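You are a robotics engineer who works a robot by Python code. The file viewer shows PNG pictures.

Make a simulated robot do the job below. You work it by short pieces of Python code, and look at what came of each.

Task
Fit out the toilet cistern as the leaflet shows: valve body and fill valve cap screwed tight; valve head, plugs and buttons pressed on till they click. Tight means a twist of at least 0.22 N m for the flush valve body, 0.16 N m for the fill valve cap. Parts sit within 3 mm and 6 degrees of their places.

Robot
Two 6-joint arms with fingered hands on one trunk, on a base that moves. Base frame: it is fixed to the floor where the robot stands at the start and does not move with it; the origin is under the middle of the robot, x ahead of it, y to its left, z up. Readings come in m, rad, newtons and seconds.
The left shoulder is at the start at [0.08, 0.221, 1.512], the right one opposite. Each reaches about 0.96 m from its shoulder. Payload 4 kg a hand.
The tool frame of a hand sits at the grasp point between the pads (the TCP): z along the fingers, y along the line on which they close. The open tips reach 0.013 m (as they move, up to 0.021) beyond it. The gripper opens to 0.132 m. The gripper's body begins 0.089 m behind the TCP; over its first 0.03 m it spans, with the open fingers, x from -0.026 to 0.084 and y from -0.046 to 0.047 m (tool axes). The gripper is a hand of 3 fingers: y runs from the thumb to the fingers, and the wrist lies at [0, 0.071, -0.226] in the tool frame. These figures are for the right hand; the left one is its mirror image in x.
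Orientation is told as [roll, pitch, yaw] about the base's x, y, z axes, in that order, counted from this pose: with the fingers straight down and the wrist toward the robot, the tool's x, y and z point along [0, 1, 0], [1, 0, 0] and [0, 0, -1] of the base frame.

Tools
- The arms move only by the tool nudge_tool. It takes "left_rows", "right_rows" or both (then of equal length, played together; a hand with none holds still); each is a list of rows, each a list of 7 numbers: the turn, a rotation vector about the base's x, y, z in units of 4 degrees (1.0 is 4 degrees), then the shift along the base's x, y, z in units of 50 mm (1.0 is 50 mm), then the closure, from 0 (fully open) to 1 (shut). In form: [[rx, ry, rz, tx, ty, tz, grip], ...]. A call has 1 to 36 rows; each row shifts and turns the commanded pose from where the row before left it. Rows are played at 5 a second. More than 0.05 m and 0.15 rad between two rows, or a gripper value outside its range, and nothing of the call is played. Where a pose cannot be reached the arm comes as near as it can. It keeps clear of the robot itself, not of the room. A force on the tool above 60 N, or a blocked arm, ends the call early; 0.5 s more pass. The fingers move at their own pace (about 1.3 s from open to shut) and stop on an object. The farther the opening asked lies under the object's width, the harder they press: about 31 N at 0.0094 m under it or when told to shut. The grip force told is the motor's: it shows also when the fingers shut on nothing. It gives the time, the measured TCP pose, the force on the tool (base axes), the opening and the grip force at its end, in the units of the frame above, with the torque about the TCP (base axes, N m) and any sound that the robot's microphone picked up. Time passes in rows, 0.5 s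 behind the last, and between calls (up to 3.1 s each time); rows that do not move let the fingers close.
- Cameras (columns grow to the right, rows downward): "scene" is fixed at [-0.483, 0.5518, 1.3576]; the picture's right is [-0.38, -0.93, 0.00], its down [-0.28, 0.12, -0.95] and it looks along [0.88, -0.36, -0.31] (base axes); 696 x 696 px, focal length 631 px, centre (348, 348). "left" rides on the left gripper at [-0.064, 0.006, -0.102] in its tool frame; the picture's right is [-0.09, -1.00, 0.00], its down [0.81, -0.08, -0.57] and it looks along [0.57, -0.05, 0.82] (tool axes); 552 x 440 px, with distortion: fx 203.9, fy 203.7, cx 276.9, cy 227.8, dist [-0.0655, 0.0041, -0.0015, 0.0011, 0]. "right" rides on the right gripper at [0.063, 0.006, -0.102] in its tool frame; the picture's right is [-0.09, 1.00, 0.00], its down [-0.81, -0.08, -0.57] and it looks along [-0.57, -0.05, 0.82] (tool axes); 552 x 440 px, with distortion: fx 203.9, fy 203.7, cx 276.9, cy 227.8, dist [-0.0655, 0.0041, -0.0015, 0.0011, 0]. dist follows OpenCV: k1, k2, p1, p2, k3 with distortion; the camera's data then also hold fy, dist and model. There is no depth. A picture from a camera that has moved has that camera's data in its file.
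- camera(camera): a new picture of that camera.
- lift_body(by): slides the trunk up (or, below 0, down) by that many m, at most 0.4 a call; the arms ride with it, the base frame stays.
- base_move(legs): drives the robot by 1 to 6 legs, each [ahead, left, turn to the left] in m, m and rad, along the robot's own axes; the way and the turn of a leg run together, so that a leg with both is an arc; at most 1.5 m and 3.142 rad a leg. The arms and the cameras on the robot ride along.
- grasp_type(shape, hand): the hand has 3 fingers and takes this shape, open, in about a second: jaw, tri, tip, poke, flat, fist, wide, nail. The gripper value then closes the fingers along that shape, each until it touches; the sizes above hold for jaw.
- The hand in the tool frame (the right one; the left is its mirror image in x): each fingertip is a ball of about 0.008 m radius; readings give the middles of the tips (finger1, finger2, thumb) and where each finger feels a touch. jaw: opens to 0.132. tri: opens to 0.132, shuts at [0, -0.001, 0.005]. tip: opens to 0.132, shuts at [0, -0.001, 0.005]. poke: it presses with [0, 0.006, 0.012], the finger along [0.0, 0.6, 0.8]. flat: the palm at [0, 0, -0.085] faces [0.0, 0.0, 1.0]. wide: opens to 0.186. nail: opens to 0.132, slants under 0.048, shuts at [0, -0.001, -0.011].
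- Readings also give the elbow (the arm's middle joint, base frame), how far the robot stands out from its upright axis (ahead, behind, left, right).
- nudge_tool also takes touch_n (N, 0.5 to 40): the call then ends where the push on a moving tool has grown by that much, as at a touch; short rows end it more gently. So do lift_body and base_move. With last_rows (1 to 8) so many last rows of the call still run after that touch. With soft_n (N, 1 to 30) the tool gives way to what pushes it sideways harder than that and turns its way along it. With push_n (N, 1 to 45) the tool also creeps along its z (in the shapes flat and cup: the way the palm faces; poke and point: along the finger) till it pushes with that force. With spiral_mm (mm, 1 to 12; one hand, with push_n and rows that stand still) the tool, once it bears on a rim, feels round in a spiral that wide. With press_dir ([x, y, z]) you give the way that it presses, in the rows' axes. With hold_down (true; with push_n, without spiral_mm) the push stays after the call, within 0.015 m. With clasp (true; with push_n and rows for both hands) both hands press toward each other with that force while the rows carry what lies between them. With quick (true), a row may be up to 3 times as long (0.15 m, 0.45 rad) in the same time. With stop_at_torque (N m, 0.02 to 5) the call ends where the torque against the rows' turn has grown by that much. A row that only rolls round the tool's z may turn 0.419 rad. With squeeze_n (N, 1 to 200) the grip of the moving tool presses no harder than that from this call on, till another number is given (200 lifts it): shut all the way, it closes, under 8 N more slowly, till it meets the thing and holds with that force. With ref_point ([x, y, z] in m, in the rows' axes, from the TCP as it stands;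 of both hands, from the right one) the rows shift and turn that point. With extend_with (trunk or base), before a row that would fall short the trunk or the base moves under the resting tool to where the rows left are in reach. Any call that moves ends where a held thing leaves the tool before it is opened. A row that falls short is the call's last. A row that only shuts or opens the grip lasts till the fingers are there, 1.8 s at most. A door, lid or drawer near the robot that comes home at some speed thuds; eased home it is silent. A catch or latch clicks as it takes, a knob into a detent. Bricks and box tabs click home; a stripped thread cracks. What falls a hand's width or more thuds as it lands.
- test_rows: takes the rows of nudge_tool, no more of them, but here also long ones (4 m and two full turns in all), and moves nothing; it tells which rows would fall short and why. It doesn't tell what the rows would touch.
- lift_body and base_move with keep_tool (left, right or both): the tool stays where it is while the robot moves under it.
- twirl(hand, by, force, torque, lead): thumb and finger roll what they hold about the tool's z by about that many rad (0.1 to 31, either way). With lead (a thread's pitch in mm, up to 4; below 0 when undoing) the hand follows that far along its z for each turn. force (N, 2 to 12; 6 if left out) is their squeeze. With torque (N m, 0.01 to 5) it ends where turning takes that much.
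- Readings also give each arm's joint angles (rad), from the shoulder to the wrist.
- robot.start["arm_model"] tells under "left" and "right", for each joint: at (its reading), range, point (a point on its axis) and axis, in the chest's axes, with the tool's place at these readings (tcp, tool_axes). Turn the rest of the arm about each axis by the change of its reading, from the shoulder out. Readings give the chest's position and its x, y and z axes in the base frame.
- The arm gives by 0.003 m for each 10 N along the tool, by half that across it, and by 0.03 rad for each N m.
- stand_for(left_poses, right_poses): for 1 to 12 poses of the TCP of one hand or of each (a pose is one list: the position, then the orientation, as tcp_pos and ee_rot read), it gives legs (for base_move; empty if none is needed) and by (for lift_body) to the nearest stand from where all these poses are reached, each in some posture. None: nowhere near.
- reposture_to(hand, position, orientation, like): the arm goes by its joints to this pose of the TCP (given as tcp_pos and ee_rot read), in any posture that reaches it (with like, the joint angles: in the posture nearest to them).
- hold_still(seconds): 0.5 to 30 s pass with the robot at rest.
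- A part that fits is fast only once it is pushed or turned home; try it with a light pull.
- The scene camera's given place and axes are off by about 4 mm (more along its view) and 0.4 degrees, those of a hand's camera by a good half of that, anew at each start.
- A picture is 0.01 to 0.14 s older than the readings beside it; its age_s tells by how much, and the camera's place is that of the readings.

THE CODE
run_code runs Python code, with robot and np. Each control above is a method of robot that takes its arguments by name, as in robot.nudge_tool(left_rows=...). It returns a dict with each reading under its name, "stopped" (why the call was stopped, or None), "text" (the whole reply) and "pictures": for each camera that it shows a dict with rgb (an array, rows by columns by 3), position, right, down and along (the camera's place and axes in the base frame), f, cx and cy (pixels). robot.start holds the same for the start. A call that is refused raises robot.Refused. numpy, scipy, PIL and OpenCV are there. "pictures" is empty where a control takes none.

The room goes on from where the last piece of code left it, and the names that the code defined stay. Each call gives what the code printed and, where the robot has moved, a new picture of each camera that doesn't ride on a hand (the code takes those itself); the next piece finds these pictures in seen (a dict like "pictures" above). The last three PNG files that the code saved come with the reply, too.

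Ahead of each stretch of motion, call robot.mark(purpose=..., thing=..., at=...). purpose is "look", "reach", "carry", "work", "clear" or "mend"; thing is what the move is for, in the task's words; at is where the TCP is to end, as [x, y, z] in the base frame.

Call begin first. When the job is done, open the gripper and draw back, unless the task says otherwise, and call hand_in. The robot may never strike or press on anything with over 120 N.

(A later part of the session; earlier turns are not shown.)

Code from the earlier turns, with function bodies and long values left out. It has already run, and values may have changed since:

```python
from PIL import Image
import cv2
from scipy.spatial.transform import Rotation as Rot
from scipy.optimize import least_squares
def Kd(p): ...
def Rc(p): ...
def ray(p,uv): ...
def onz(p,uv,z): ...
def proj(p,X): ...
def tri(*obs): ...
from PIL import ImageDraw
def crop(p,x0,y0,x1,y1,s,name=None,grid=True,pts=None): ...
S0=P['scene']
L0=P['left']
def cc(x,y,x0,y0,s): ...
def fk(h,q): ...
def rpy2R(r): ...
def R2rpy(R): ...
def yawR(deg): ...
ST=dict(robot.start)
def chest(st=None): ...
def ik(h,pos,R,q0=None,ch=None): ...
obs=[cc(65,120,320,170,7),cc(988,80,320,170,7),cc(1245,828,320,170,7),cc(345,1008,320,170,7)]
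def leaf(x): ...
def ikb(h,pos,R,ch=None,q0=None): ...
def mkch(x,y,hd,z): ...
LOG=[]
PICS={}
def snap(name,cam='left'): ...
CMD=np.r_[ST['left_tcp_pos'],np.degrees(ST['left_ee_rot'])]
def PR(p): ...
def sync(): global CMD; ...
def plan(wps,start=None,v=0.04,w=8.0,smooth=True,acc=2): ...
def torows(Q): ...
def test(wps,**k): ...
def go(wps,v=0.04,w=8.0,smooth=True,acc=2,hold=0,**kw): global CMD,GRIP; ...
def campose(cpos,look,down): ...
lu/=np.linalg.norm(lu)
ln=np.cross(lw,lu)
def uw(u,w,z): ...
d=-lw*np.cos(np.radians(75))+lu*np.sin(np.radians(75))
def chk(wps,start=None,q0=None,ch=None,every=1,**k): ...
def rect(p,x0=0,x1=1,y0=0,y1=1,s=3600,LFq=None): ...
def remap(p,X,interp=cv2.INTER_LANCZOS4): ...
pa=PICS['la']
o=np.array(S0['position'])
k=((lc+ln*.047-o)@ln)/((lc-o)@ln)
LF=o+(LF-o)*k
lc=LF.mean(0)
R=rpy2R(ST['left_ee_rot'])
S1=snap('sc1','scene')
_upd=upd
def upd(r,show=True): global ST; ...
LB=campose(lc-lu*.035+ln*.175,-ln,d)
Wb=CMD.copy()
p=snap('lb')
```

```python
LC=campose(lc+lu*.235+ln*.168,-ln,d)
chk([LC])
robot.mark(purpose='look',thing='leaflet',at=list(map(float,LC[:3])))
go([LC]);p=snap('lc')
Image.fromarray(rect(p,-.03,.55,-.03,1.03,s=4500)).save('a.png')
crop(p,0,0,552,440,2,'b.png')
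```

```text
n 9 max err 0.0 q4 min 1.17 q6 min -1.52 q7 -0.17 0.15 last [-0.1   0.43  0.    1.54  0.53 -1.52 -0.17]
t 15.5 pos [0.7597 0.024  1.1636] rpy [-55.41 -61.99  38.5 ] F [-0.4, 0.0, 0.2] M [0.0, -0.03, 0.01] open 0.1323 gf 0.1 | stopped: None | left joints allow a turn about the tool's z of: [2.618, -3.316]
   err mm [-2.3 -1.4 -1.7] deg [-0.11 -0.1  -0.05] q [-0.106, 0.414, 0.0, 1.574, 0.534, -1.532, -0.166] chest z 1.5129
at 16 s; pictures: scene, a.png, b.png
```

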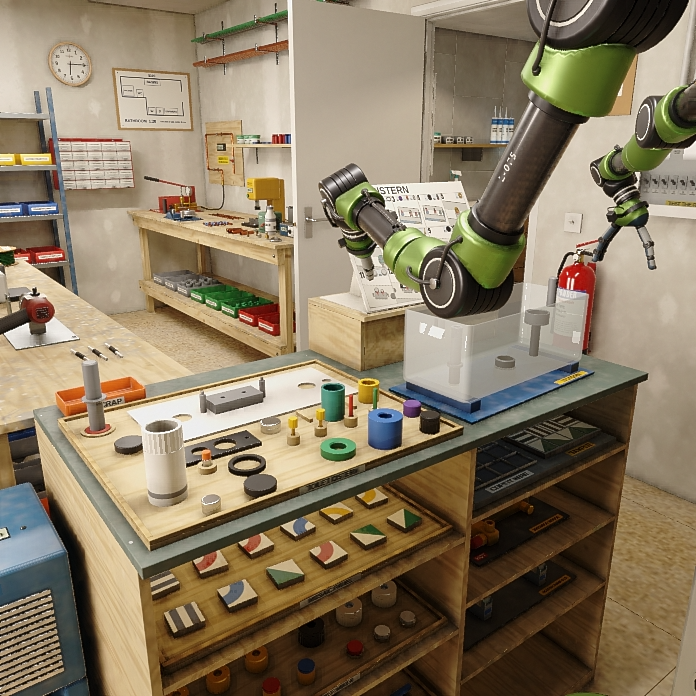

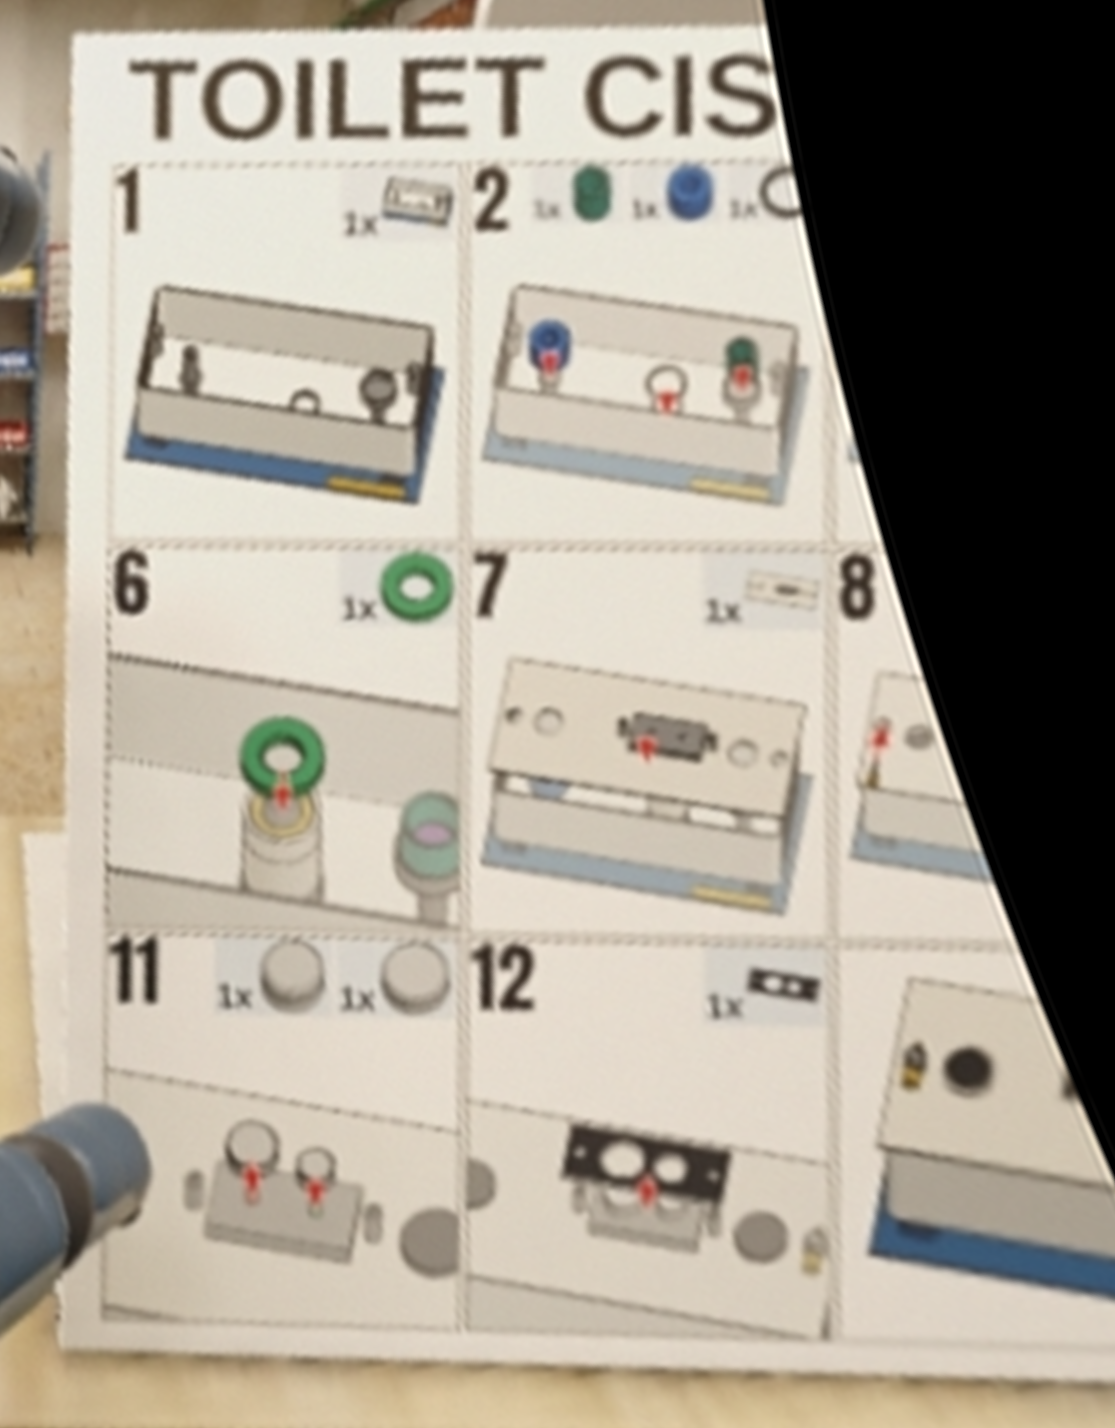

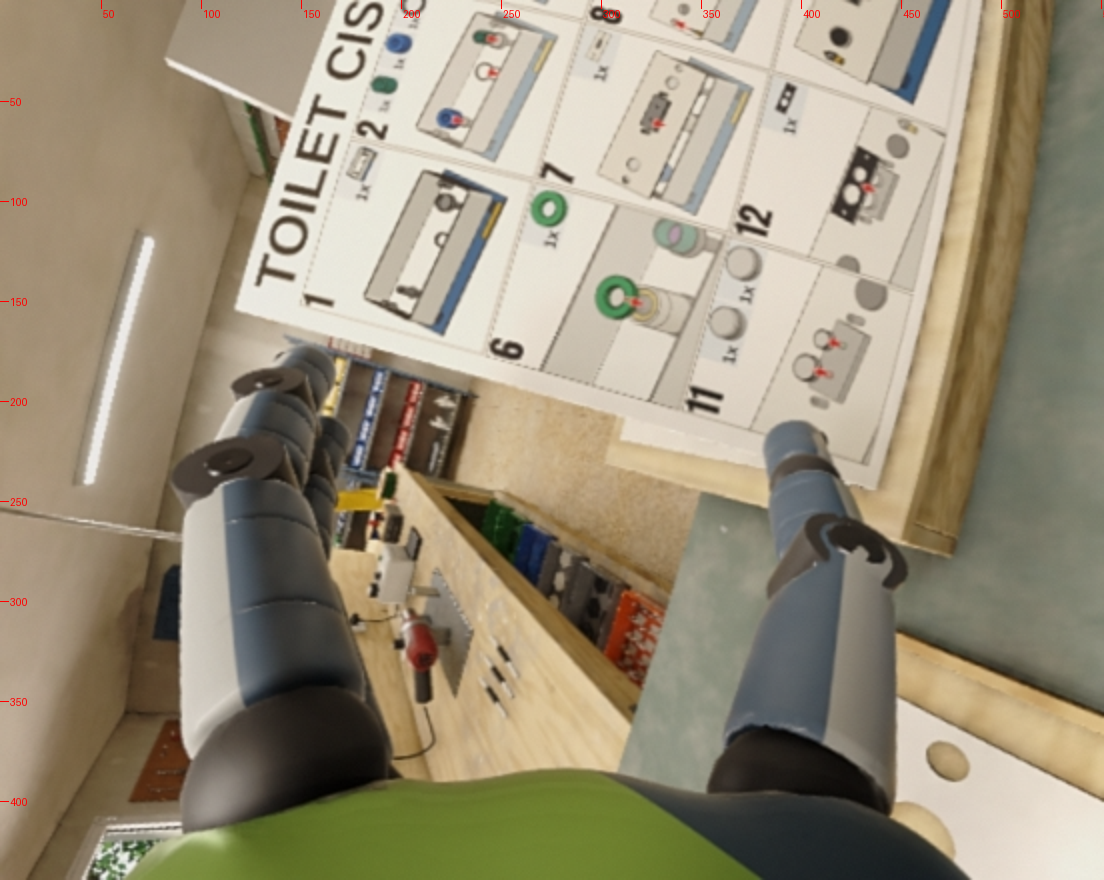

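```python
CMD[:3]+=[-.0024,-.0014,-.0005]
Wa=[0.68,0.05,1.15,-20,-45,-20];Wb=[0.56,0.09,1.10,0,-12,-85];Wc=[0.47,0.13,1.05,0,0,-115];Wd=[0.42,0.30,1.03,0,0,-105]
o=chk([Wa,Wb,Wc,Wd]);print(o[::2].round(2))
print(robot.test_rows(left_rows=torows(plan([Wa,Wb,Wc,Wd])))['text'])
```

```text
n 24 max err 0.0612 q4 min 1.5 q6 min -2.01 q7 -2.45 -0.19 last [ 0.26  0.05  0.    1.97 -0.47 -1.49 -2.45]
[[-0.09  0.43  0.    1.55  0.54 -1.58 -0.19  0.  ]
 [-0.05  0.49  0.    1.53  0.54 -1.84 -0.31  0.  ]
 [-0.04  0.53  0.    1.5   0.42 -2.01 -0.52  0.01]
 [-0.04  0.51  0.    1.5   0.27 -2.01 -0.8   0.04]
 [-0.05  0.51  0.    1.5   0.06 -2.01 -1.12  0.06]
 [-0.1   0.48  0.    1.57 -0.2  -2.01 -1.42  0.06]
 [-0.16  0.42  0.    1.67 -0.43 -2.01 -1.68  0.04]
 [-0.2   0.35  0.    1.78 -0.58 -2.01 -1.91  0.01]
 [-0.21  0.2   0.    1.93 -0.62 -1.86 -2.13  0.  ]
 [-0.13  0.05  0.    2.04 -0.59 -1.67 -2.28  0.  ]
 [ 0.06  0.02  0.    2.03 -0.53 -1.57 -2.37  0.  ]
 [ 0.23  0.05  0.    1.98 -0.48 -1.51 -2.44  0.  ]]
left hand would fall short: row 5, 6, 7, 8, 9, 10, 11, 12, 13, 14, 15, 16, 17, 18 (row 5: joint 5 at its end (1 is at the shoulder); short by 0.009 m and 0.07 rad; another posture of the arm reaches the last pose; with extend_with the robot looks for a place from which the rows are in reach)
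left fingertips at the last pose, as now bent (base frame): [[0.389, 0.231, 1.026], [0.412, 0.225, 1.026], [0.439, 0.373, 1.026]]
at 16 s; pictures: scene
```

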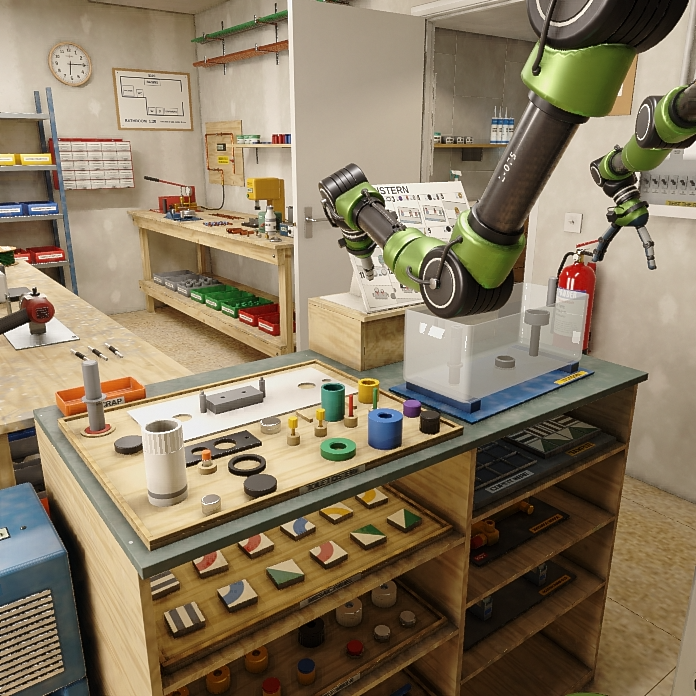

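```python
def q2pose(q,ref,ch=None):
    cp,cR=ch if ch is not None else chest()
    p,R,el=fk('left',q);e=np.degrees(R2rpy(cR@R));e[2]+=360*np.round((ref[5]-e[2])/360);e[0]+=360*np.round((ref[3]-e[0])/360)
    return np.r_[cp+cR@p,e]
def jpath(tg,qt,n=8,start=None,q0=None):
    start=CMD if start is None else np.array(start,float)
    qs,_=ik('left',start[:3],PR(start),q0);qe,e=ik('left',tg[:3],PR(tg),qt);assert e<1e-3
    out=[];ref=start
    for t in np.linspace(0,1,n+1)[1:]:
        ref=q2pose(qs+(qe-qs)*t,ref);out.append(ref)
    return out
Wc=[0.49,0.12,1.04,0,0,-125]
wp=jpath(Wc,[-.13,.05,0,2,-.59,-1.6,-2.3]);print(np.array(wp).round(3))
o=chk(wp);t=robot.test_rows(left_rows=torows(plan(wp)))['text'];print(t)
if t.startswith('every'):
    robot.mark(purpose='reach',thing='gasket (black ring)',at=[0.398,0.3625,0.893])
    go(wp);p=snap('g0');crop(p,0,0,552,440,3,'a.png')
```

```text
[[   0.739    0.015    1.152  -25.128  -71.903   -0.006]
 [   0.713    0.009    1.134   17.864  -68.62   -51.838]
 [   0.683    0.008    1.112   33.989  -56.467  -77.761]
 [   0.649    0.014    1.088   35.668  -42.583  -90.69 ]
 [   0.612    0.029    1.066   31.419  -29.116  -99.702]
 [   0.573    0.053    1.048   23.635  -17.013 -107.781]
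 [   0.532    0.084    1.039   13.035   -7.052 -116.099]
 [   0.49     0.12     1.04     0.       0.    -125.   ]]
n 21 max err 0.0 q4 min 1.56 q6 min -1.58 q7 -2.37 -0.2 last [-0.2   0.06  0.    2.   -0.53 -1.57 -2.37]
every row is in reach
left fingertips at the last pose, as now bent (base frame): [[0.437, 0.066, 1.036], [0.457, 0.052, 1.036], [0.533, 0.182, 1.037]]
t 20.3 pos [0.4899 0.1204 1.0411] rpy [  -0.23   -0.11 -124.85] F [0.5, 0.6, 0.0] M [-0.03, 0.0, -0.03] open 0.1323 gf 0.1 | stopped: None | left joints allow a turn about the tool's z of: [0.524, -0.698]
   err mm [-0.1  0.4  1.1] deg [0.04 0.25 0.15] q [-0.206, 0.052, 0.0, 2.007, -0.531, -1.581, -2.374] chest z 1.5125
at 20 s; pictures: scene, a.png
```

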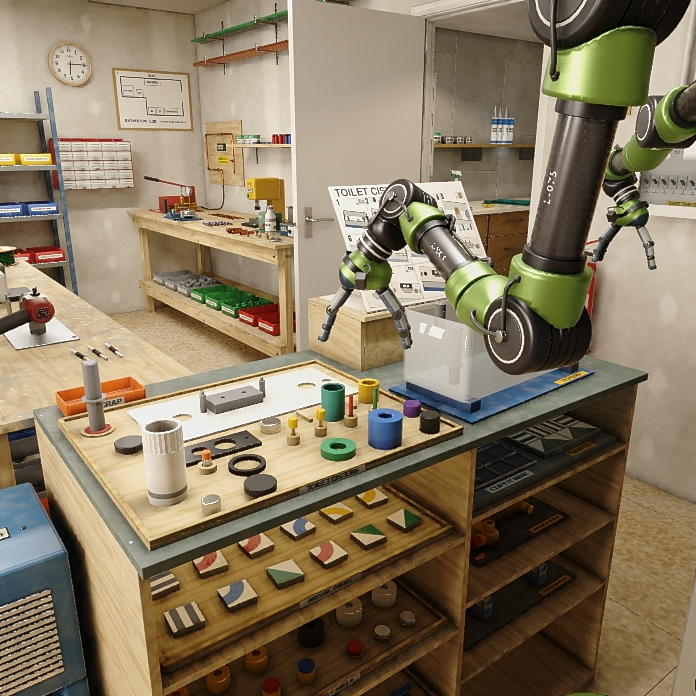

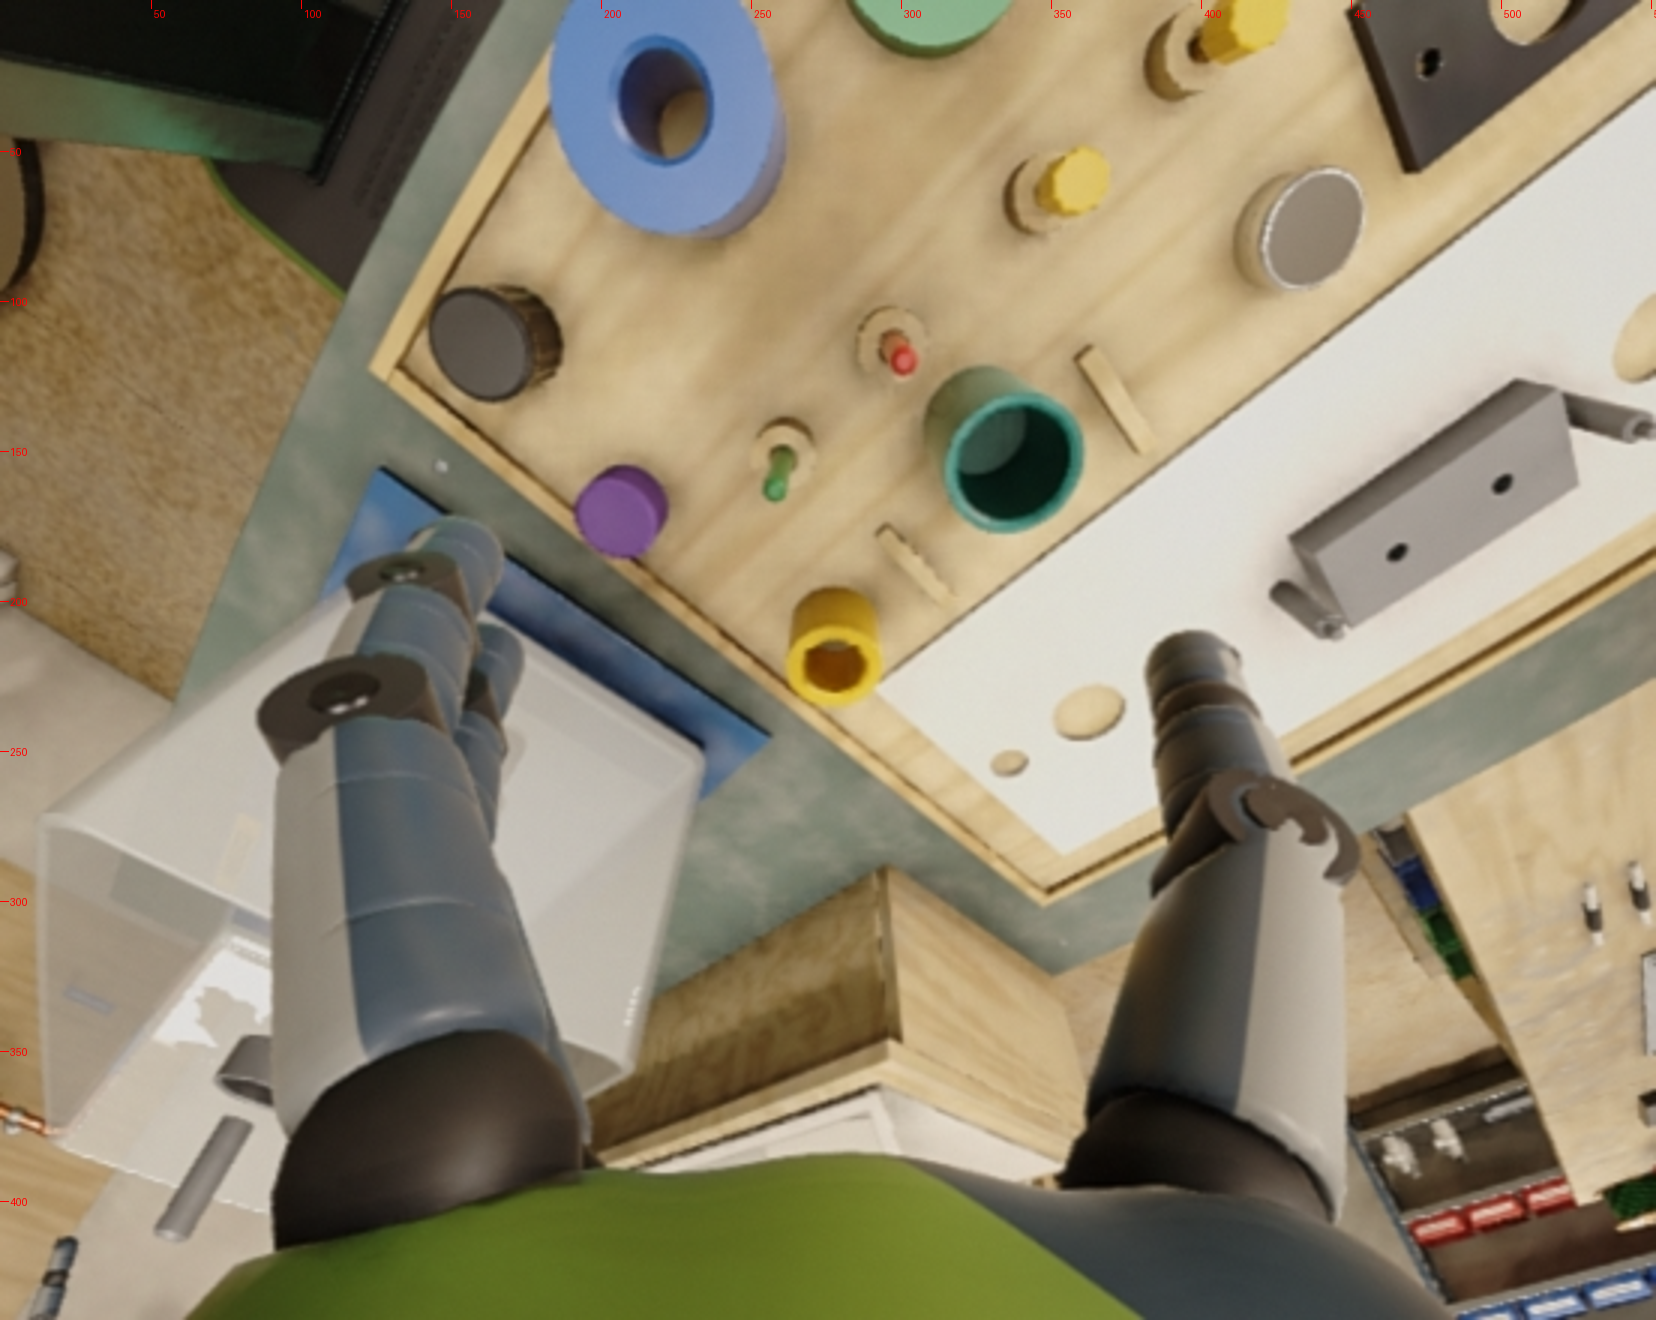

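```python
Wd=[0.405,0.345,1.0,0,0,-100,0.3]
chk([Wd])
go([Wd]);p=snap('g1');crop(p,0,0,552,440,3,'a.png');print(ST['left_fingertips'])
```

```text
n 9 max err 0.0 q4 min 1.85 q6 min -1.56 q7 -2.42 -2.38 last [ 0.37  0.08  0.    1.85 -0.47 -1.4  -2.42]
t 22.8 pos [0.4028 0.3447 1.002 ] rpy [  0.    -0.17 -99.75] F [0.6, 0.2, 0.0] M [0.0, 0.0, 0.01] open 0.0906 gf 0.0 | stopped: None | left joints allow a turn about the tool's z of: [0.524, -1.047]
   err mm [-2.2 -0.3  2. ] deg [-0.17  0.03  0.25] q [0.372, 0.068, 0.0, 1.868, -0.463, -1.414, -2.426] chest z 1.5125
[[-0.0117, 0.0531, 0.0047], [0.0122, 0.0529, 0.0052], [0.0009, -0.0535, 0.0037]]
at 23 s; pictures: scene, a.png
```

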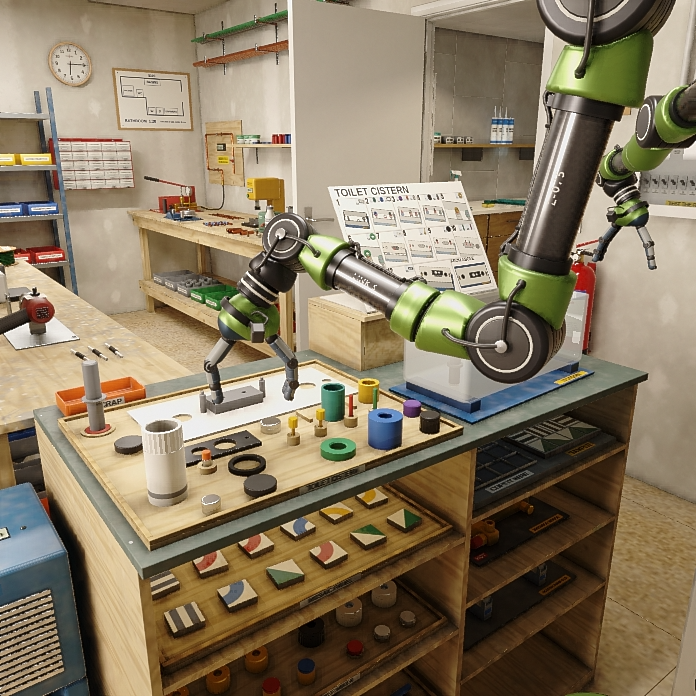

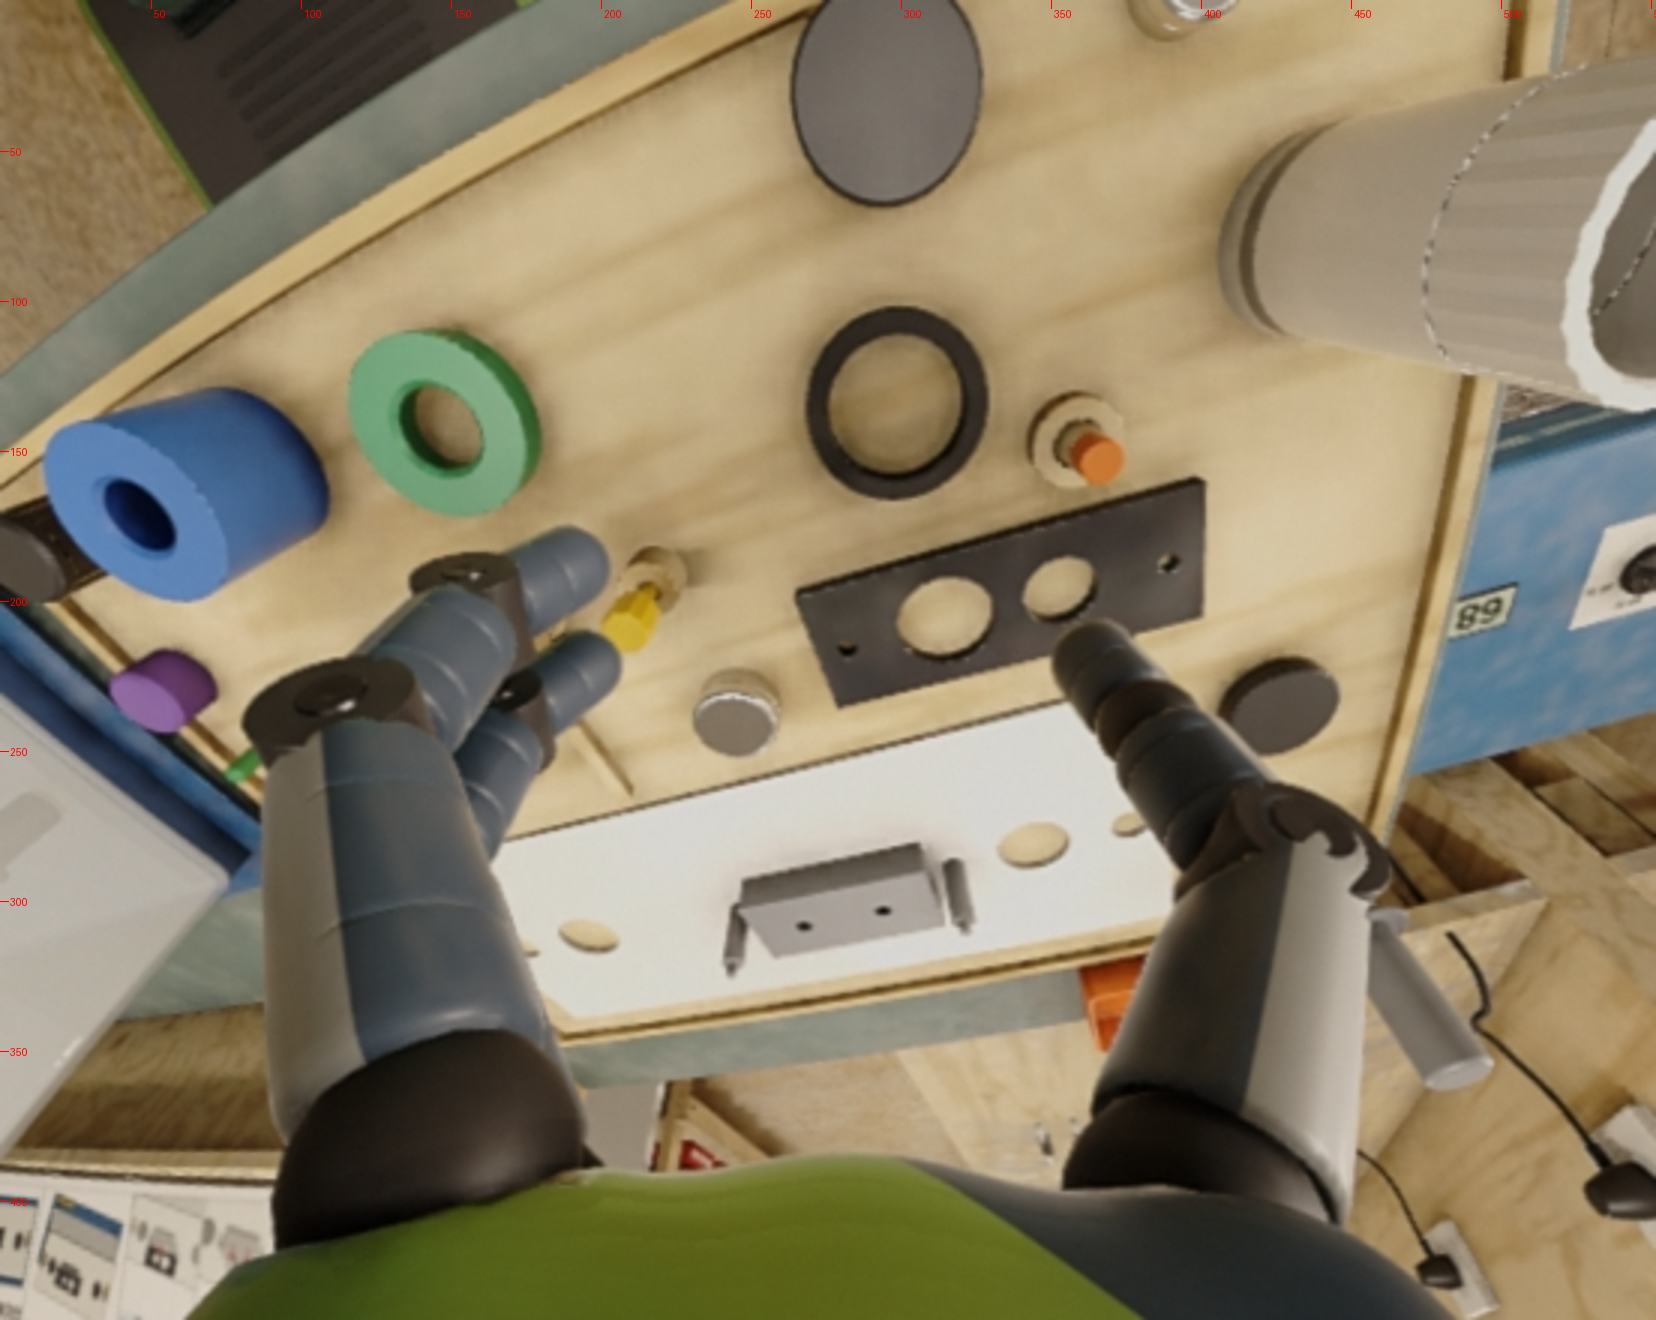

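```python
PICS['S0']=S0;PICS['L0']=L0;L0['tcp']=np.array(robot.start['left_tcp_pos']);L0['rot']=np.array(robot.start['left_ee_rot'])
def sc_(x,y): return ('S0',cc(x,y,40,340,4))
def v3(n,x,y): return (n,cc(x,y,0,0,3))
def v25(n,x,y): return (n,cc(x,y,0,0,2.5))
PT=dict(
 blue=[sc_(1381,301),v3('g0',663,100),v3('g1',135,510)],
 green=[sc_(1193,424),v3('g1',437,420)],
 teal=[sc_(1172,188),v3('g0',1015,464)],
 yellow=[sc_(1315,168),v3('g0',835,665)],
 purple=[sc_(1488,256),v3('g0',615,518),v3('g1',146,697)],
 black=[sc_(1560,299),v3('g0',479,345)],
 btnL=[sc_(922,327),v3('g0',1313,228),v3('g1',736,724),v25('s2',1258,745)],
 gasket=[sc_(828,490),v3('g1',897,408)],
 orange=[sc_(665,446),v3('g1',1099,461),v25('s2',1204,1047)],
 plug1=[sc_(356,404),v3('g1',1283,710),v25('s0',481,91)],
 plug2=[sc_(883,566),v3('g1',887,85)],
 body=[sc_(489,347),v25('s0',985,120)],
 valve=[sc_(197,92),v3('g1',1458,1070),v25('s1',722,622),v25('s2',710,889)],
 red=[sc_(1243,221),v3('g0',903,361)],
 grod=[sc_(1340,194),v3('g0',775,490),v3('g1',233,775)],
 pin2=[sc_(1122,281),v3('g0',1081,181)],
 pin1=[sc_(1011,313),v3('g1',625,634),v3('g0',1257,12)],
 bh1=[sc_(732,229),v3('g0',1502,484),v3('g1',883,911),v25('s1',1063,147),v25('s2',938,637)],
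 bh2=[sc_(815,209),v3('g0',1398,552),v3('g1',804,926),v25('s1',1112,5)],
 lH1=[sc_(568,308),v3('g1',1034,845),v25('s1',999,362),v25('s2',909,724)],
 lh1=[v3('g1',1130,824),v25('s1',958,459),v25('s2',886,773)],
 lH2=[sc_(1067,183),v3('g0',1089,712),v3('g1',589,935),v25('s2',1105,260)],
 lh2=[sc_(1147,162),v3('g0',1009,763),v25('s2',1155,119)],
 bzL=[sc_(740,413),v3('g1',945,619),v25('s2',1170,880)],
 bzS=[v3('g1',1060,589),v25('s1',1330,560)],
 bzh1=[v3('g1',1168,564),v25('s1',1256,638)],
 bzh2=[sc_(827,389),v3('g1',847,649),v3('g0',1430,63),v25('s2',1219,836)],
 tr2=[sc_(1692,350),v3('g0',368,370)],
 tr1=[sc_(1105,78),v3('g0',1044,908)],
)
X0={}
for k,o in PT.items():
    X0[k],e=tri(*[(PICS[n],uv) for n,uv in o]);print(k,X0[k],e)
```

```text
blue [0.3772 0.1328 0.9363] [0.0004, 0.0007, 0.0009]
green [0.3687 0.2198 0.9009] [0.0001, 0.0001]
teal [0.5069 0.1758 0.9459] [0.0003, 0.0003]
yellow [0.5574 0.0825 0.9242] [0.0002, 0.0002]
purple [0.4622 0.0366 0.9085] [0.0012, 0.001, 0.0012]
black [0.3918 0.0395 0.9161] [0.0007, 0.0007]
btnL [0.4959 0.2965 0.9038] [0.0008, 0.001, 0.0006, 0.0009]
gasket [0.3797 0.3664 0.8957] [0.0004, 0.0004]
orange [0.3932 0.4239 0.9194] [0.0003, 0.0007, 0.0008]
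plug1 [0.5077 0.5275 0.9039] [0.0011, 0.0008, 0.0013]
plug2 [0.3015 0.3652 0.9037] [0.0005, 0.0005]
body [0.336  0.4874 0.9961] [0.001, 0.001]
valve [0.6069 0.5742 1.0117] [0.0001, 0.0013, 0.0012, 0.0009]
red [0.4638 0.1584 0.9433] [0.0003, 0.0003]
grod [0.4773 0.1053 0.9439] [0.0009, 0.0002, 0.0007]
pin2 [0.4472 0.2217 0.932 ] [0.0005, 0.0005]
pin1 [0.4334 0.2748 0.9325] [0.0006, 0.0009, 0.0005]
bh1 [0.6184 0.3532 0.9127] [0.0012, 0.0013, 0.0009, 0.0012, 0.0002]
bh2 [0.6292 0.3112 0.9125] [0.0013, 0.0013, 0.0005, 0.0009]
lH1 [0.5971 0.4327 0.8928] [0.0005, 0.0018, 0.0013, 0.0005]
lh1 [0.585  0.4813 0.8927] [0.0007, 0.0008, 0.0002]
lH2 [0.6657 0.1727 0.8914] [0.0005, 0.001, 0.0003, 0.001]
lh2 [0.6785 0.1242 0.8915] [0.0005, 0.0008, 0.0005]
bzL [0.4581 0.3833 0.8949] [0.0007, 0.0006, 0.0011]
bzS [0.4479 0.426  0.8955] [0.0007, 0.0007]
bzh1 [0.4394 0.4644 0.8972] [0.0004, 0.0004]
bzh2 [0.468  0.3452 0.8956] [0.0007, 0.0003, 0.001, 0.0008]
tr2 [ 0.3702 -0.0156  0.8921] [0.0016, 0.0016]
tr1 [0.8189 0.0989 0.8909] [0.0015, 0.0015]
at 23 s; pictures: none, as the robot has not moved
```

```python
from scipy.ndimage import map_coordinates, gaussian_filter
PAR={}
for k in ('ex','sc'):
    for i in range(6): PAR[f'{k}.{i}']=0.
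CAMP0=np.array([-0.0637,0.0056,-0.1018]);
print([ (rpy2R(p['rot']).T@(p['position']-p['tcp'])).round(4) for n,p in PICS.items() if n not in('S0','sc1')])
CAMP0=np.mean([rpy2R(p['rot']).T@(p['position']-p['tcp']) for n,p in PICS.items() if n not in('S0','sc1')],0)
CAMR0=Rot.from_matrix([rpy2R(p['rot']).T@Rc(p) for n,p in PICS.items() if n not in('S0','sc1')]).mean().as_matrix();print(CAMP0,CAMR0.T)
def rv(v): return cv2.Rodrigues(np.array(v,float))[0]
def toolpose(n,P_=None):
    P_=P_ or PAR;p=PICS[n];dv=np.array([P_.get(f'v.{n}.{i}',0.) for i in range(6)])
    if '_Rt' not in p:
        p['_Rt']=Rc(p)@CAMR0.T;p['_t']=np.array(p['position'])-p['_Rt']@CAMP0
    return p['_t']+dv[:3],rv(dv[3:])@p['_Rt']
def cam(n,P_=None,tool=False):
    P_=P_ or PAR;p=PICS[n]
    if 'dist' not in p:
        if '_R' not in p: p['_R']=Rc(p)
        dv=np.array([P_[f'sc.{i}'] for i in range(6)]);return np.array(p['position'])+dv[:3],rv(dv[3:])@p['_R']
    ex=np.array([P_[f'ex.{i}'] for i in range(6)]);t=CAMP0+ex[:3];R=rv(ex[3:])@CAMR0
    if tool: return t,R
    tp,Rt=toolpose(n,P_);return tp+Rt@t,Rt@R
def pj(n,X,P_=None,tool=False,c=None):
    p=PICS[n];o,R=c or cam(n,P_,tool);Xc=(np.asarray(X,float)-o)@R
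    x=Xc[...,0]/Xc[...,2];y=Xc[...,1]/Xc[...,2]
    if 'dist' in p:
        d=p['dist'];r2=x*x+y*y;f=1+d[0]*r2+d[1]*r2*r2
        x,y=x*f+2*d[2]*x*y+d[3]*(r2+2*x*x),y*f+d[2]*(r2+2*y*y)+2*d[3]*x*y
    return np.stack([x*p['f']+p['cx'],y*p.get('fy',p['f'])+p['cy']],-1)
def cp_(n,tool=False):
    p=dict(PICS[n]);o,R=cam(n,None,tool);p.update(position=o,right=R[:,0],down=R[:,1],along=R[:,2]);return p
def val(P_,part,k):
    if not isinstance(k,str): return k
    t=0
    for s in k.replace('-','+-').split('+'):
        if not s: continue
        sg=-1 if s[0]=='-' else 1;s=s.lstrip('-')
        t+=sg*(float(s) if s[0] in '.0123456789' else P_[s if '.' in s else part+'.'+s])
    return t
def setp(part,**k):
    for a,b in k.items(): PAR[part+'.'+a]=float(b)
def getp(part): return {k.split('.',1)[1]:round(v,4) for k,v in PAR.items() if k.startswith(part+'.')}
# features: ('c',r,z,side[,halfwidth deg]) side far/near/all ; ('l',r,z0,z1) silhouette lines ; ('s',(x0,y0,z0),(x1,y1,z1)) segment in the part's frame
def pts(P_,part,ft,s):
    g=lambda k:val(P_,part,k);x,y=P_[part+'.x'],P_[part+'.y']
    if ft[0]=='c': L=np.stack([g(ft[1])*np.cos(s),g(ft[1])*np.sin(s),np.full(len(s),g(ft[2]))],1)
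    elif ft[0]=='l': L=np.stack([g(ft[1])*np.cos(s[:,0]),g(ft[1])*np.sin(s[:,0]),g(ft[2])+(g(ft[3])-g(ft[2]))*s[:,1]],1)
    else:
        a=np.array([g(k) for k in ft[1]]);b=np.array([g(k) for k in ft[2]]);L=a+(b-a)*s[:,None]
    if ft[0]=='s' and part+'.a' in P_: L=L@rv([0,0,P_[part+'.a']]).T
    if part+'.tx' in P_:
        z0=np.array([0,0,P_.get(part+'.zp',0.)]);L=(L-z0)@rv([P_[part+'.tx'],P_[part+'.ty'],0]).T+z0
    return L+[x,y,0]
def samp(n,part,ft,tool):
    o,R=cam(n,None,tool);x,y=PAR[part+'.x'],PAR[part+'.y'];az=np.arctan2(o[1]-y,o[0]-x);D=np.hypot(o[1]-y,o[0]-x)
    if ft[0]=='c':
        r=val(PAR,part,ft[1]);hw=np.radians(ft[4] if len(ft)>4 else 80)
        a={'far':(az+np.pi-hw,az+np.pi+hw),'near':(az-hw,az+hw),'all':(0,2*np.pi)}[ft[3]] if isinstance(ft[3],str) else az+np.radians(ft[3])
        s=np.linspace(a[0],a[1],60);L=np.linalg.norm(np.diff(pj(n,pts(PAR,part,ft,s),tool=tool),axis=0),axis=1).sum()
        s=np.linspace(a[0],a[1],int(np.clip(L/2,6,70)));return s,s+1e-3
    if ft[0]=='l':
        r=val(PAR,part,ft[1]);b=np.arccos(min(1,r/D));t=np.linspace(.1,.9,12)
        s=np.array([[az+sg*b,k] for sg in (1,-1) for k in t]);return s,s+[0,1e-3]
    s=np.linspace(.08,.92,24);return s,s+1e-3
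def fingermask(n,uv):
    p=PICS[n];m=np.ones(len(uv),bool)
    for poly in p.get('mask',[]):
        m&=np.array([cv2.pointPolygonTest(np.array(poly,'f'),(float(u),float(v)),False)<0 for u,v in uv])
    if 'dist' in p and p.get('automask',True):
        for t in p['tips']:
            sg=np.sign(t[1]) if abs(t[1])>1e-3 else 1
            K=np.array([t[0],sg*max(abs(t[1])+.004,.03+abs(t[1])*.55),-.04]);B=np.array([t[0],sg*.04,-.085])
            for A_,B_,r0,r1 in ((t,K,.0085,.012),(K,B,.012,.014)):
                for a in np.linspace(0,1,12):
                    X=A_+(B_-A_)*a;o,R=cam(n,None,True);c=pj(n,X,tool=True);rr=(r0+(r1-r0)*a)/np.linalg.norm(X-o)*p['f']+1.5
                    m&=np.linalg.norm(uv-c,axis=1)>rr
    return m
def edges(n,part,ft,rng,tool=False,thr=3):
    p=PICS[n]
    if '_g' not in p: p['_g']=gaussian_filter(p['rgb'].astype(float),(.5,.5,0))
    s,s2=samp(n,part,ft,tool);X=pts(PAR,part,ft,s);uv=pj(n,X,tool=tool);t=pj(n,pts(PAR,part,ft,s2),tool=tool)-uv
    t/=np.linalg.norm(t,axis=1)[:,None]+1e-12;nr=np.stack([t[:,1],-t[:,0]],1)
    o,R=cam(n,None,tool);H,W=p['rgb'].shape[:2];Xc=(X-o)@R
    ok=(uv[:,0]>rng+1)&(uv[:,0]<W-rng-2)&(uv[:,1]>rng+1)&(uv[:,1]<H-rng-2)&(Xc[:,2]>0.3*np.linalg.norm(Xc,axis=1))&fingermask(n,uv)
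    ds=np.arange(-rng-.5,rng+.51,.125);prof=0
    for tt in (-.8,0,.8):
        Q=uv[:,None]+nr[:,None]*ds[None,:,None]+t[:,None]*tt
        prof=prof+np.stack([map_coordinates(p['_g'][...,c],[Q[...,1],Q[...,0]],order=1,mode='nearest') for c in range(3)],-1)/3
    g=np.linalg.norm(prof[:,8:]-prof[:,:-8],axis=-1);dd=ds[4:-4];g=gaussian_filter(g,(0,2))
    k=(g*np.exp(-.5*(dd/(rng*1.0))**2)).argmax(1)
    for i in range(len(k)):
        while 0<k[i]<len(dd)-1 and max(g[i,k[i]-1],g[i,k[i]+1])>g[i,k[i]]: k[i]+=1 if g[i,k[i]+1]>g[i,k[i]-1] else -1
    ok&=(k>0)&(k<len(dd)-1)&(g[np.arange(len(k)),k]>thr)
    return dict(n=n,part=part,ft=ft,s=s[ok],e=(uv+nr*dd[k][:,None])[ok],nr=nr[ok],tool=tool,uv=uv)
def fit(obs,free,prior={},rngs=(4,2.5,1.5),show=True,sig=.35):
    # obs: (view,part,[features][,tool])
    free=list(dict.fromkeys(list(free)+list(prior)));
    for k in free: PAR.setdefault(k,0.)
    for rng in rngs:
        E=[edges(o[0],o[1],ft,rng,len(o)>3 and o[3]) for o in obs for ft in o[2]];E=[e for e in E if len(e['s'])>2]
        def f(x,raw=False):
            P_=dict(PAR);P_.update(zip(free,x));cs={};out=[]
            for e in E:
                key=(e['n'],e['tool'])
                if key not in cs: cs[key]=cam(e['n'],P_,e['tool'])
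                out.append(((pj(e['n'],pts(P_,e['part'],e['ft'],e['s']),c=cs[key])-e['e'])*e['nr']).sum(1))
            if raw: return out
            r=np.concatenate(out)/sig;c=max(1,rng/1.5);r=np.sign(r)*c*np.sqrt(np.log1p((r/c)**2))*.5
            return np.r_[r,[(P_[k]-m)/s_ for k,(m,s_) in prior.items()]]
        s=least_squares(f,[PAR[k] for k in free],x_scale=1e-3,max_nfev=25,diff_step=None);PAR.update(zip(free,map(float,s.x)))
    global EL;EL=E
    res=f(s.x,True);sd=np.sqrt(np.diag(np.linalg.pinv(s.jac.T@s.jac)))
    if show:
        print('rms',np.sqrt(np.mean(np.minimum(np.concatenate(res)**2,1))).round(2),'n',sum(map(len,res)))
        parts=list(dict.fromkeys(k.rsplit('.',1)[0] for k in free))
        for pt in parts: print(' ',pt,' '.join(f"{k.rsplit('.',1)[1]}={PAR[k]:.4f}({sd[i]*1e3:.1f})" for i,k in enumerate(free) if k.rsplit('.',1)[0]==pt))
    return E,res
def over(n,x0,y0,x1,y1,s,name=None,E=None):
    im=crop(PICS[n],x0,y0,x1,y1,s);d=ImageDraw.Draw(im)
    for e in (EL if E is None else E):
        if e['n']!=n: continue
        ss,_=samp(n,e['part'],e['ft'],e['tool'])
        for u,v in pj(n,pts(PAR,e['part'],e['ft'],ss),tool=e['tool']):
            X=(u-x0+.5)*s;Y=(v-y0+.5)*s;d.ellipse([X-1.2,Y-1.2,X+1.2,Y+1.2],fill=(255,0,255))
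        for u,v in e['e']:
            X=(u-x0+.5)*s;Y=(v-y0+.5)*s;d.point([X,Y],fill=(0,255,0));d.point([X+1,Y],fill=(0,255,0))
    if name: im.save(name)
    return im
PAR['tray.z']=.888
def rad(n,c,px):
    return float(np.linalg.norm(onz(PICS[n],cc(*px,0,0,3),c[2])[:2]-c[:2]))
R_=dict(blue=rad('g0',X0['blue'],(550,80)),green=rad('g1',X0['green'],(349,400)),teal=rad('g0',X0['teal'],(1083,460)),yellow=rad('g0',X0['yellow'],(881,665)),purple=rad('g0',X0['purple'],(574,515)),black=rad('g0',X0['black'],(429,330)),btnL=rad('g0',X0['btnL'],(1364,205)),gasket=rad('g1',X0['gasket'],(807,405)),plug1=rad('g1',X0['plug1'],(1339,695)),plug2=rad('g1',X0['plug2'],(792,85)),lH1=rad('g1',X0['lH1'],(998,848)),lH2=rad('g0',X0['lH2'],(1053,718)),lh1=.0085,lh2=.0085,bzL=rad('g1',X0['bzL'],(897,620)),bzS=rad('g1',X0['bzS'],(1022,595)))
print(R_)
for k,r in R_.items(): setp(k,x=X0[k][0],y=X0[k][1],z=X0[k][2],r=r)
CYL=[('c','r','z','far',85),('c','r','tray.z','near',70)]
HOLE=[('c','r','z','near',85),('c','r','tray.z','far',70)]
PICS['g0']['automask']=True
OB=[]
for k,vs in dict(blue='S0 g0 g1',green='S0 g0 g1',teal='S0 g0',yellow='S0 g0',purple='S0 g0 g1',black='S0 g0',gasket='S0 g1 s2',plug1='S0 g1 s0 L0',plug2='S0 g1').items():
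    for n in vs.split(): OB.append((n,k,CYL+([('l','r','z','tray.z')] if k in('blue','teal','yellow') and n!='g0' else [])))
for k,vs in dict(lH1='S0 g1 s1 s2',lH2='S0 g0 g1 s2',lh1='s1 s2',lh2='g0 s2 lc').items():
    for n in vs.split(): OB.append((n,k,[('c','r','z','all')]))
for k,vs in dict(bzL='S0 g1 s2',bzS='g1 s1').items():
    for n in vs.split(): OB.append((n,k,HOLE))
def vprior(ns,sp=.0009,sr=.0022): return {f'v.{n}.{i}':(0,sp if i<3 else sr) for n in ns for i in range(6)}
CALP={**{f'ex.{i}':(0,.002 if i<3 else .004) for i in range(6)},**{f'sc.{i}':(0,.005 if i<3 else .007) for i in range(6)}}
import time;t0=time.time()
fit(OB,[f'{k}.{a}' for k in R_ if k!='btnL' for a in 'xyzr']+['tray.z'],{**CALP,**vprior('L0 s0 s1 s2 lc g0 g1'.split())});print(time.time()-t0)
over('g0',120,0,440,280,5,'a.png');over('g1',0,0,460,330,3.5,'b.png');over('S0',100,370,450,520,5,'c.png')
```

```text
[array([-0.0635,  0.0051, -0.1011]), array([-0.0642,  0.0049, -0.1026]), array([-0.0623,  0.005 , -0.1018]), array([-0.0634,  0.0047, -0.1029]), array([-0.0643,  0.0048, -0.1031]), array([-0.0631,  0.0064, -0.1033]), array([-0.0643,  0.007 , -0.1009]), array([-0.0627,  0.0049, -0.101 ]), array([-0.0635,  0.0052, -0.1016])]
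[-0.0635  0.0053 -0.102 ] [[-0.0935 -0.9956  0.0002]
 [ 0.8143 -0.0766 -0.5753]
 [ 0.5728 -0.0536  0.8179]]
{'blue': 0.028866347125503504, 'green': 0.028861220790382225, 'teal': 0.021891727452043427, 'yellow': 0.019741347552421608, 'purple': 0.016575554696356708, 'black': 0.017635337358266147, 'btnL': 0.018227167958990015, 'gasket': 0.02815226189091928, 'plug1': 0.02313747258358044, 'plug2': 0.022755171802357053, 'lH1': 0.016898740898812274, 'lH2': 0.01769524821949982, 'lh1': 0.0085, 'lh2': 0.0085, 'bzL': 0.01797025584624654, 'bzS': 0.013514036273850245}
Traceback (most recent call last):
  File "code22", line 149, in <module>
    fit(OB,[f'{k}.{a}' for k in R_ if k!='btnL' for a in 'xyzr']+['tray.z'],{**CALP,**vprior('L0 s0 s1 s2 lc g0 g1'.split())});print(time.time()-t0)
    ~~~^^^^^^^^^^^^^^^^^^^^^^^^^^^^^^^^^^^^^^^^^^^^^^^^^^^^^^^^^^^^^^^^^^^^^^^^^^^^^^^^^^^^^^^^^^^^^^^^^^^^^^^^^^^^^^^^^^^^^^^
  File "code22", line 101, in fit
    E=[edges(o[0],o[1],ft,rng,len(o)>3 and o[3]) for o in obs for ft in o[2]];E=[e for e in E if len(e['s'])>2]
       ~~~~~^^^^^^^^^^^^^^^^^^^^^^^^^^^^^^^^^^^^
  File "code22", line 85, in edges
    ok=(uv[:,0]>rng+1)&(uv[:,0]<W-rng-2)&(uv[:,1]>rng+1)&(uv[:,1]<H-rng-2)&(Xc[:,2]>0.3*np.linalg.norm(Xc,axis=1))&fingermask(n,uv)
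                                                                                                                   ~~~~~~~~~~^^^^^^
  File "code22", line 71, in fingermask
    for t in p['tips']:
             ~^^^^^^^^
KeyError: 'tips'
at 23 s; pictures: none, as the robot has not moved
```

```python
L0['tips']=np.array(robot.start['left_fingertips'])
r=robot.camera(camera='left');print(r['text']);print(r['pictures']['left']['position'],PICS['g1']['position'])
CAMP0=np.array([-0.0636,0.0056,-0.1019])
for p in PICS.values(): p.pop('_Rt',None)
t0=time.time()
fit(OB,[f'{k}.{a}' for k in R_ if k!='btnL' for a in 'xyzr']+['tray.z'],{**CALP,**vprior('L0 s0 s1 s2 lc g0 g1'.split())});print(time.time()-t0)
over('g0',120,0,440,280,5,'a.png');over('g1',0,0,460,330,3.5,'b.png');over('S0',100,370,450,520,5,'c.png')
```

```text
taken
[0.3402 0.3508 1.103 ] [0.3402 0.3508 1.103 ]
rms 0.28 n 1653
  blue x=0.3779(0.8) y=0.1314(0.7) z=0.9418(1.6) r=0.0286(0.1)
  green x=0.3705(0.7) y=0.2185(0.6) z=0.9089(1.7) r=0.0276(0.2)
  teal x=0.5058(0.9) y=0.1742(0.6) z=0.9501(1.7) r=0.0217(0.2)
  yellow x=0.5558(1.1) y=0.0817(0.8) z=0.9302(1.8) r=0.0199(0.3)
  purple x=0.4629(1.0) y=0.0359(0.9) z=0.9148(1.7) r=0.0158(0.3)
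  black x=0.3921(0.9) y=0.0391(1.0) z=0.9218(1.7) r=0.0173(0.2)
  gasket x=0.3796(0.6) y=0.3638(0.5) z=0.9006(1.7) r=0.0286(0.1)
  plug1 x=0.5117(0.7) y=0.5284(0.8) z=0.9032(1.6) r=0.0236(0.2)
  plug2 x=0.3028(0.6) y=0.3626(0.6) z=0.9070(1.7) r=0.0235(0.1)
  lH1 x=0.5967(0.8) y=0.4317(0.7) z=0.8961(1.7) r=0.0186(0.1)
  lH2 x=0.6642(1.1) y=0.1718(0.6) z=0.8967(1.7) r=0.0186(0.1)
  lh1 x=0.5840(0.8) y=0.4795(1.0) z=0.8971(2.0) r=0.0102(0.2)
  lh2 x=0.6767(1.3) y=0.1238(0.7) z=0.8967(1.9) r=0.0103(0.1)
  bzL x=0.4576(0.6) y=0.3813(0.6) z=0.8992(1.7) r=0.0185(0.2)
  bzS x=0.4474(0.6) y=0.4242(0.7) z=0.8986(2.0) r=0.0133(0.2)
  tray z=0.8929(1.6)
  ex 0=-0.0006(0.7) 1=0.0019(0.6) 2=-0.0017(1.3) 3=-0.0002(1.7) 4=0.0030(1.8) 5=-0.0009(1.9)
  sc 0=0.0031(2.5) 1=-0.0018(2.1) 2=0.0039(2.2) 3=-0.0034(1.3) 4=0.0011(1.7) 5=0.0006(2.0)
  v.L0 0=-0.0001(0.7) 1=0.0012(0.7) 2=-0.0002(0.9) 3=0.0015(2.1) 4=0.0001(2.1) 5=-0.0002(2.1)
  v.s0 0=0.0005(0.7) 1=-0.0001(0.7) 2=-0.0002(0.9) 3=0.0000(2.1) 4=-0.0004(2.1) 5=0.0002(2.1)
  v.s1 0=-0.0002(0.7) 1=-0.0005(0.6) 2=-0.0005(0.8) 3=-0.0006(2.0) 4=0.0003(2.0) 5=0.0005(1.9)
  v.s2 0=-0.0003(0.6) 1=-0.0007(0.7) 2=0.0003(0.6) 3=-0.0009(1.9) 4=0.0011(1.8) 5=-0.0016(1.5)
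  v.lc 0=0.0001(0.8) 1=0.0004(0.8) 2=0.0001(0.9) 3=0.0007(2.1) 4=-0.0002(2.1) 5=-0.0003(2.2)
  v.g0 0=0.0000(0.7) 1=0.0006(0.7) 2=0.0000(0.6) 3=-0.0017(2.0) 4=-0.0007(1.9) 5=0.0004(1.6)
  v.g1 0=-0.0002(0.7) 1=-0.0009(0.6) 2=0.0003(0.6) 3=-0.0004(1.7) 4=0.0006(1.7) 5=0.0005(1.5)
78.54851913452148
at 23 s; pictures: a.png, b.png, c.png
```

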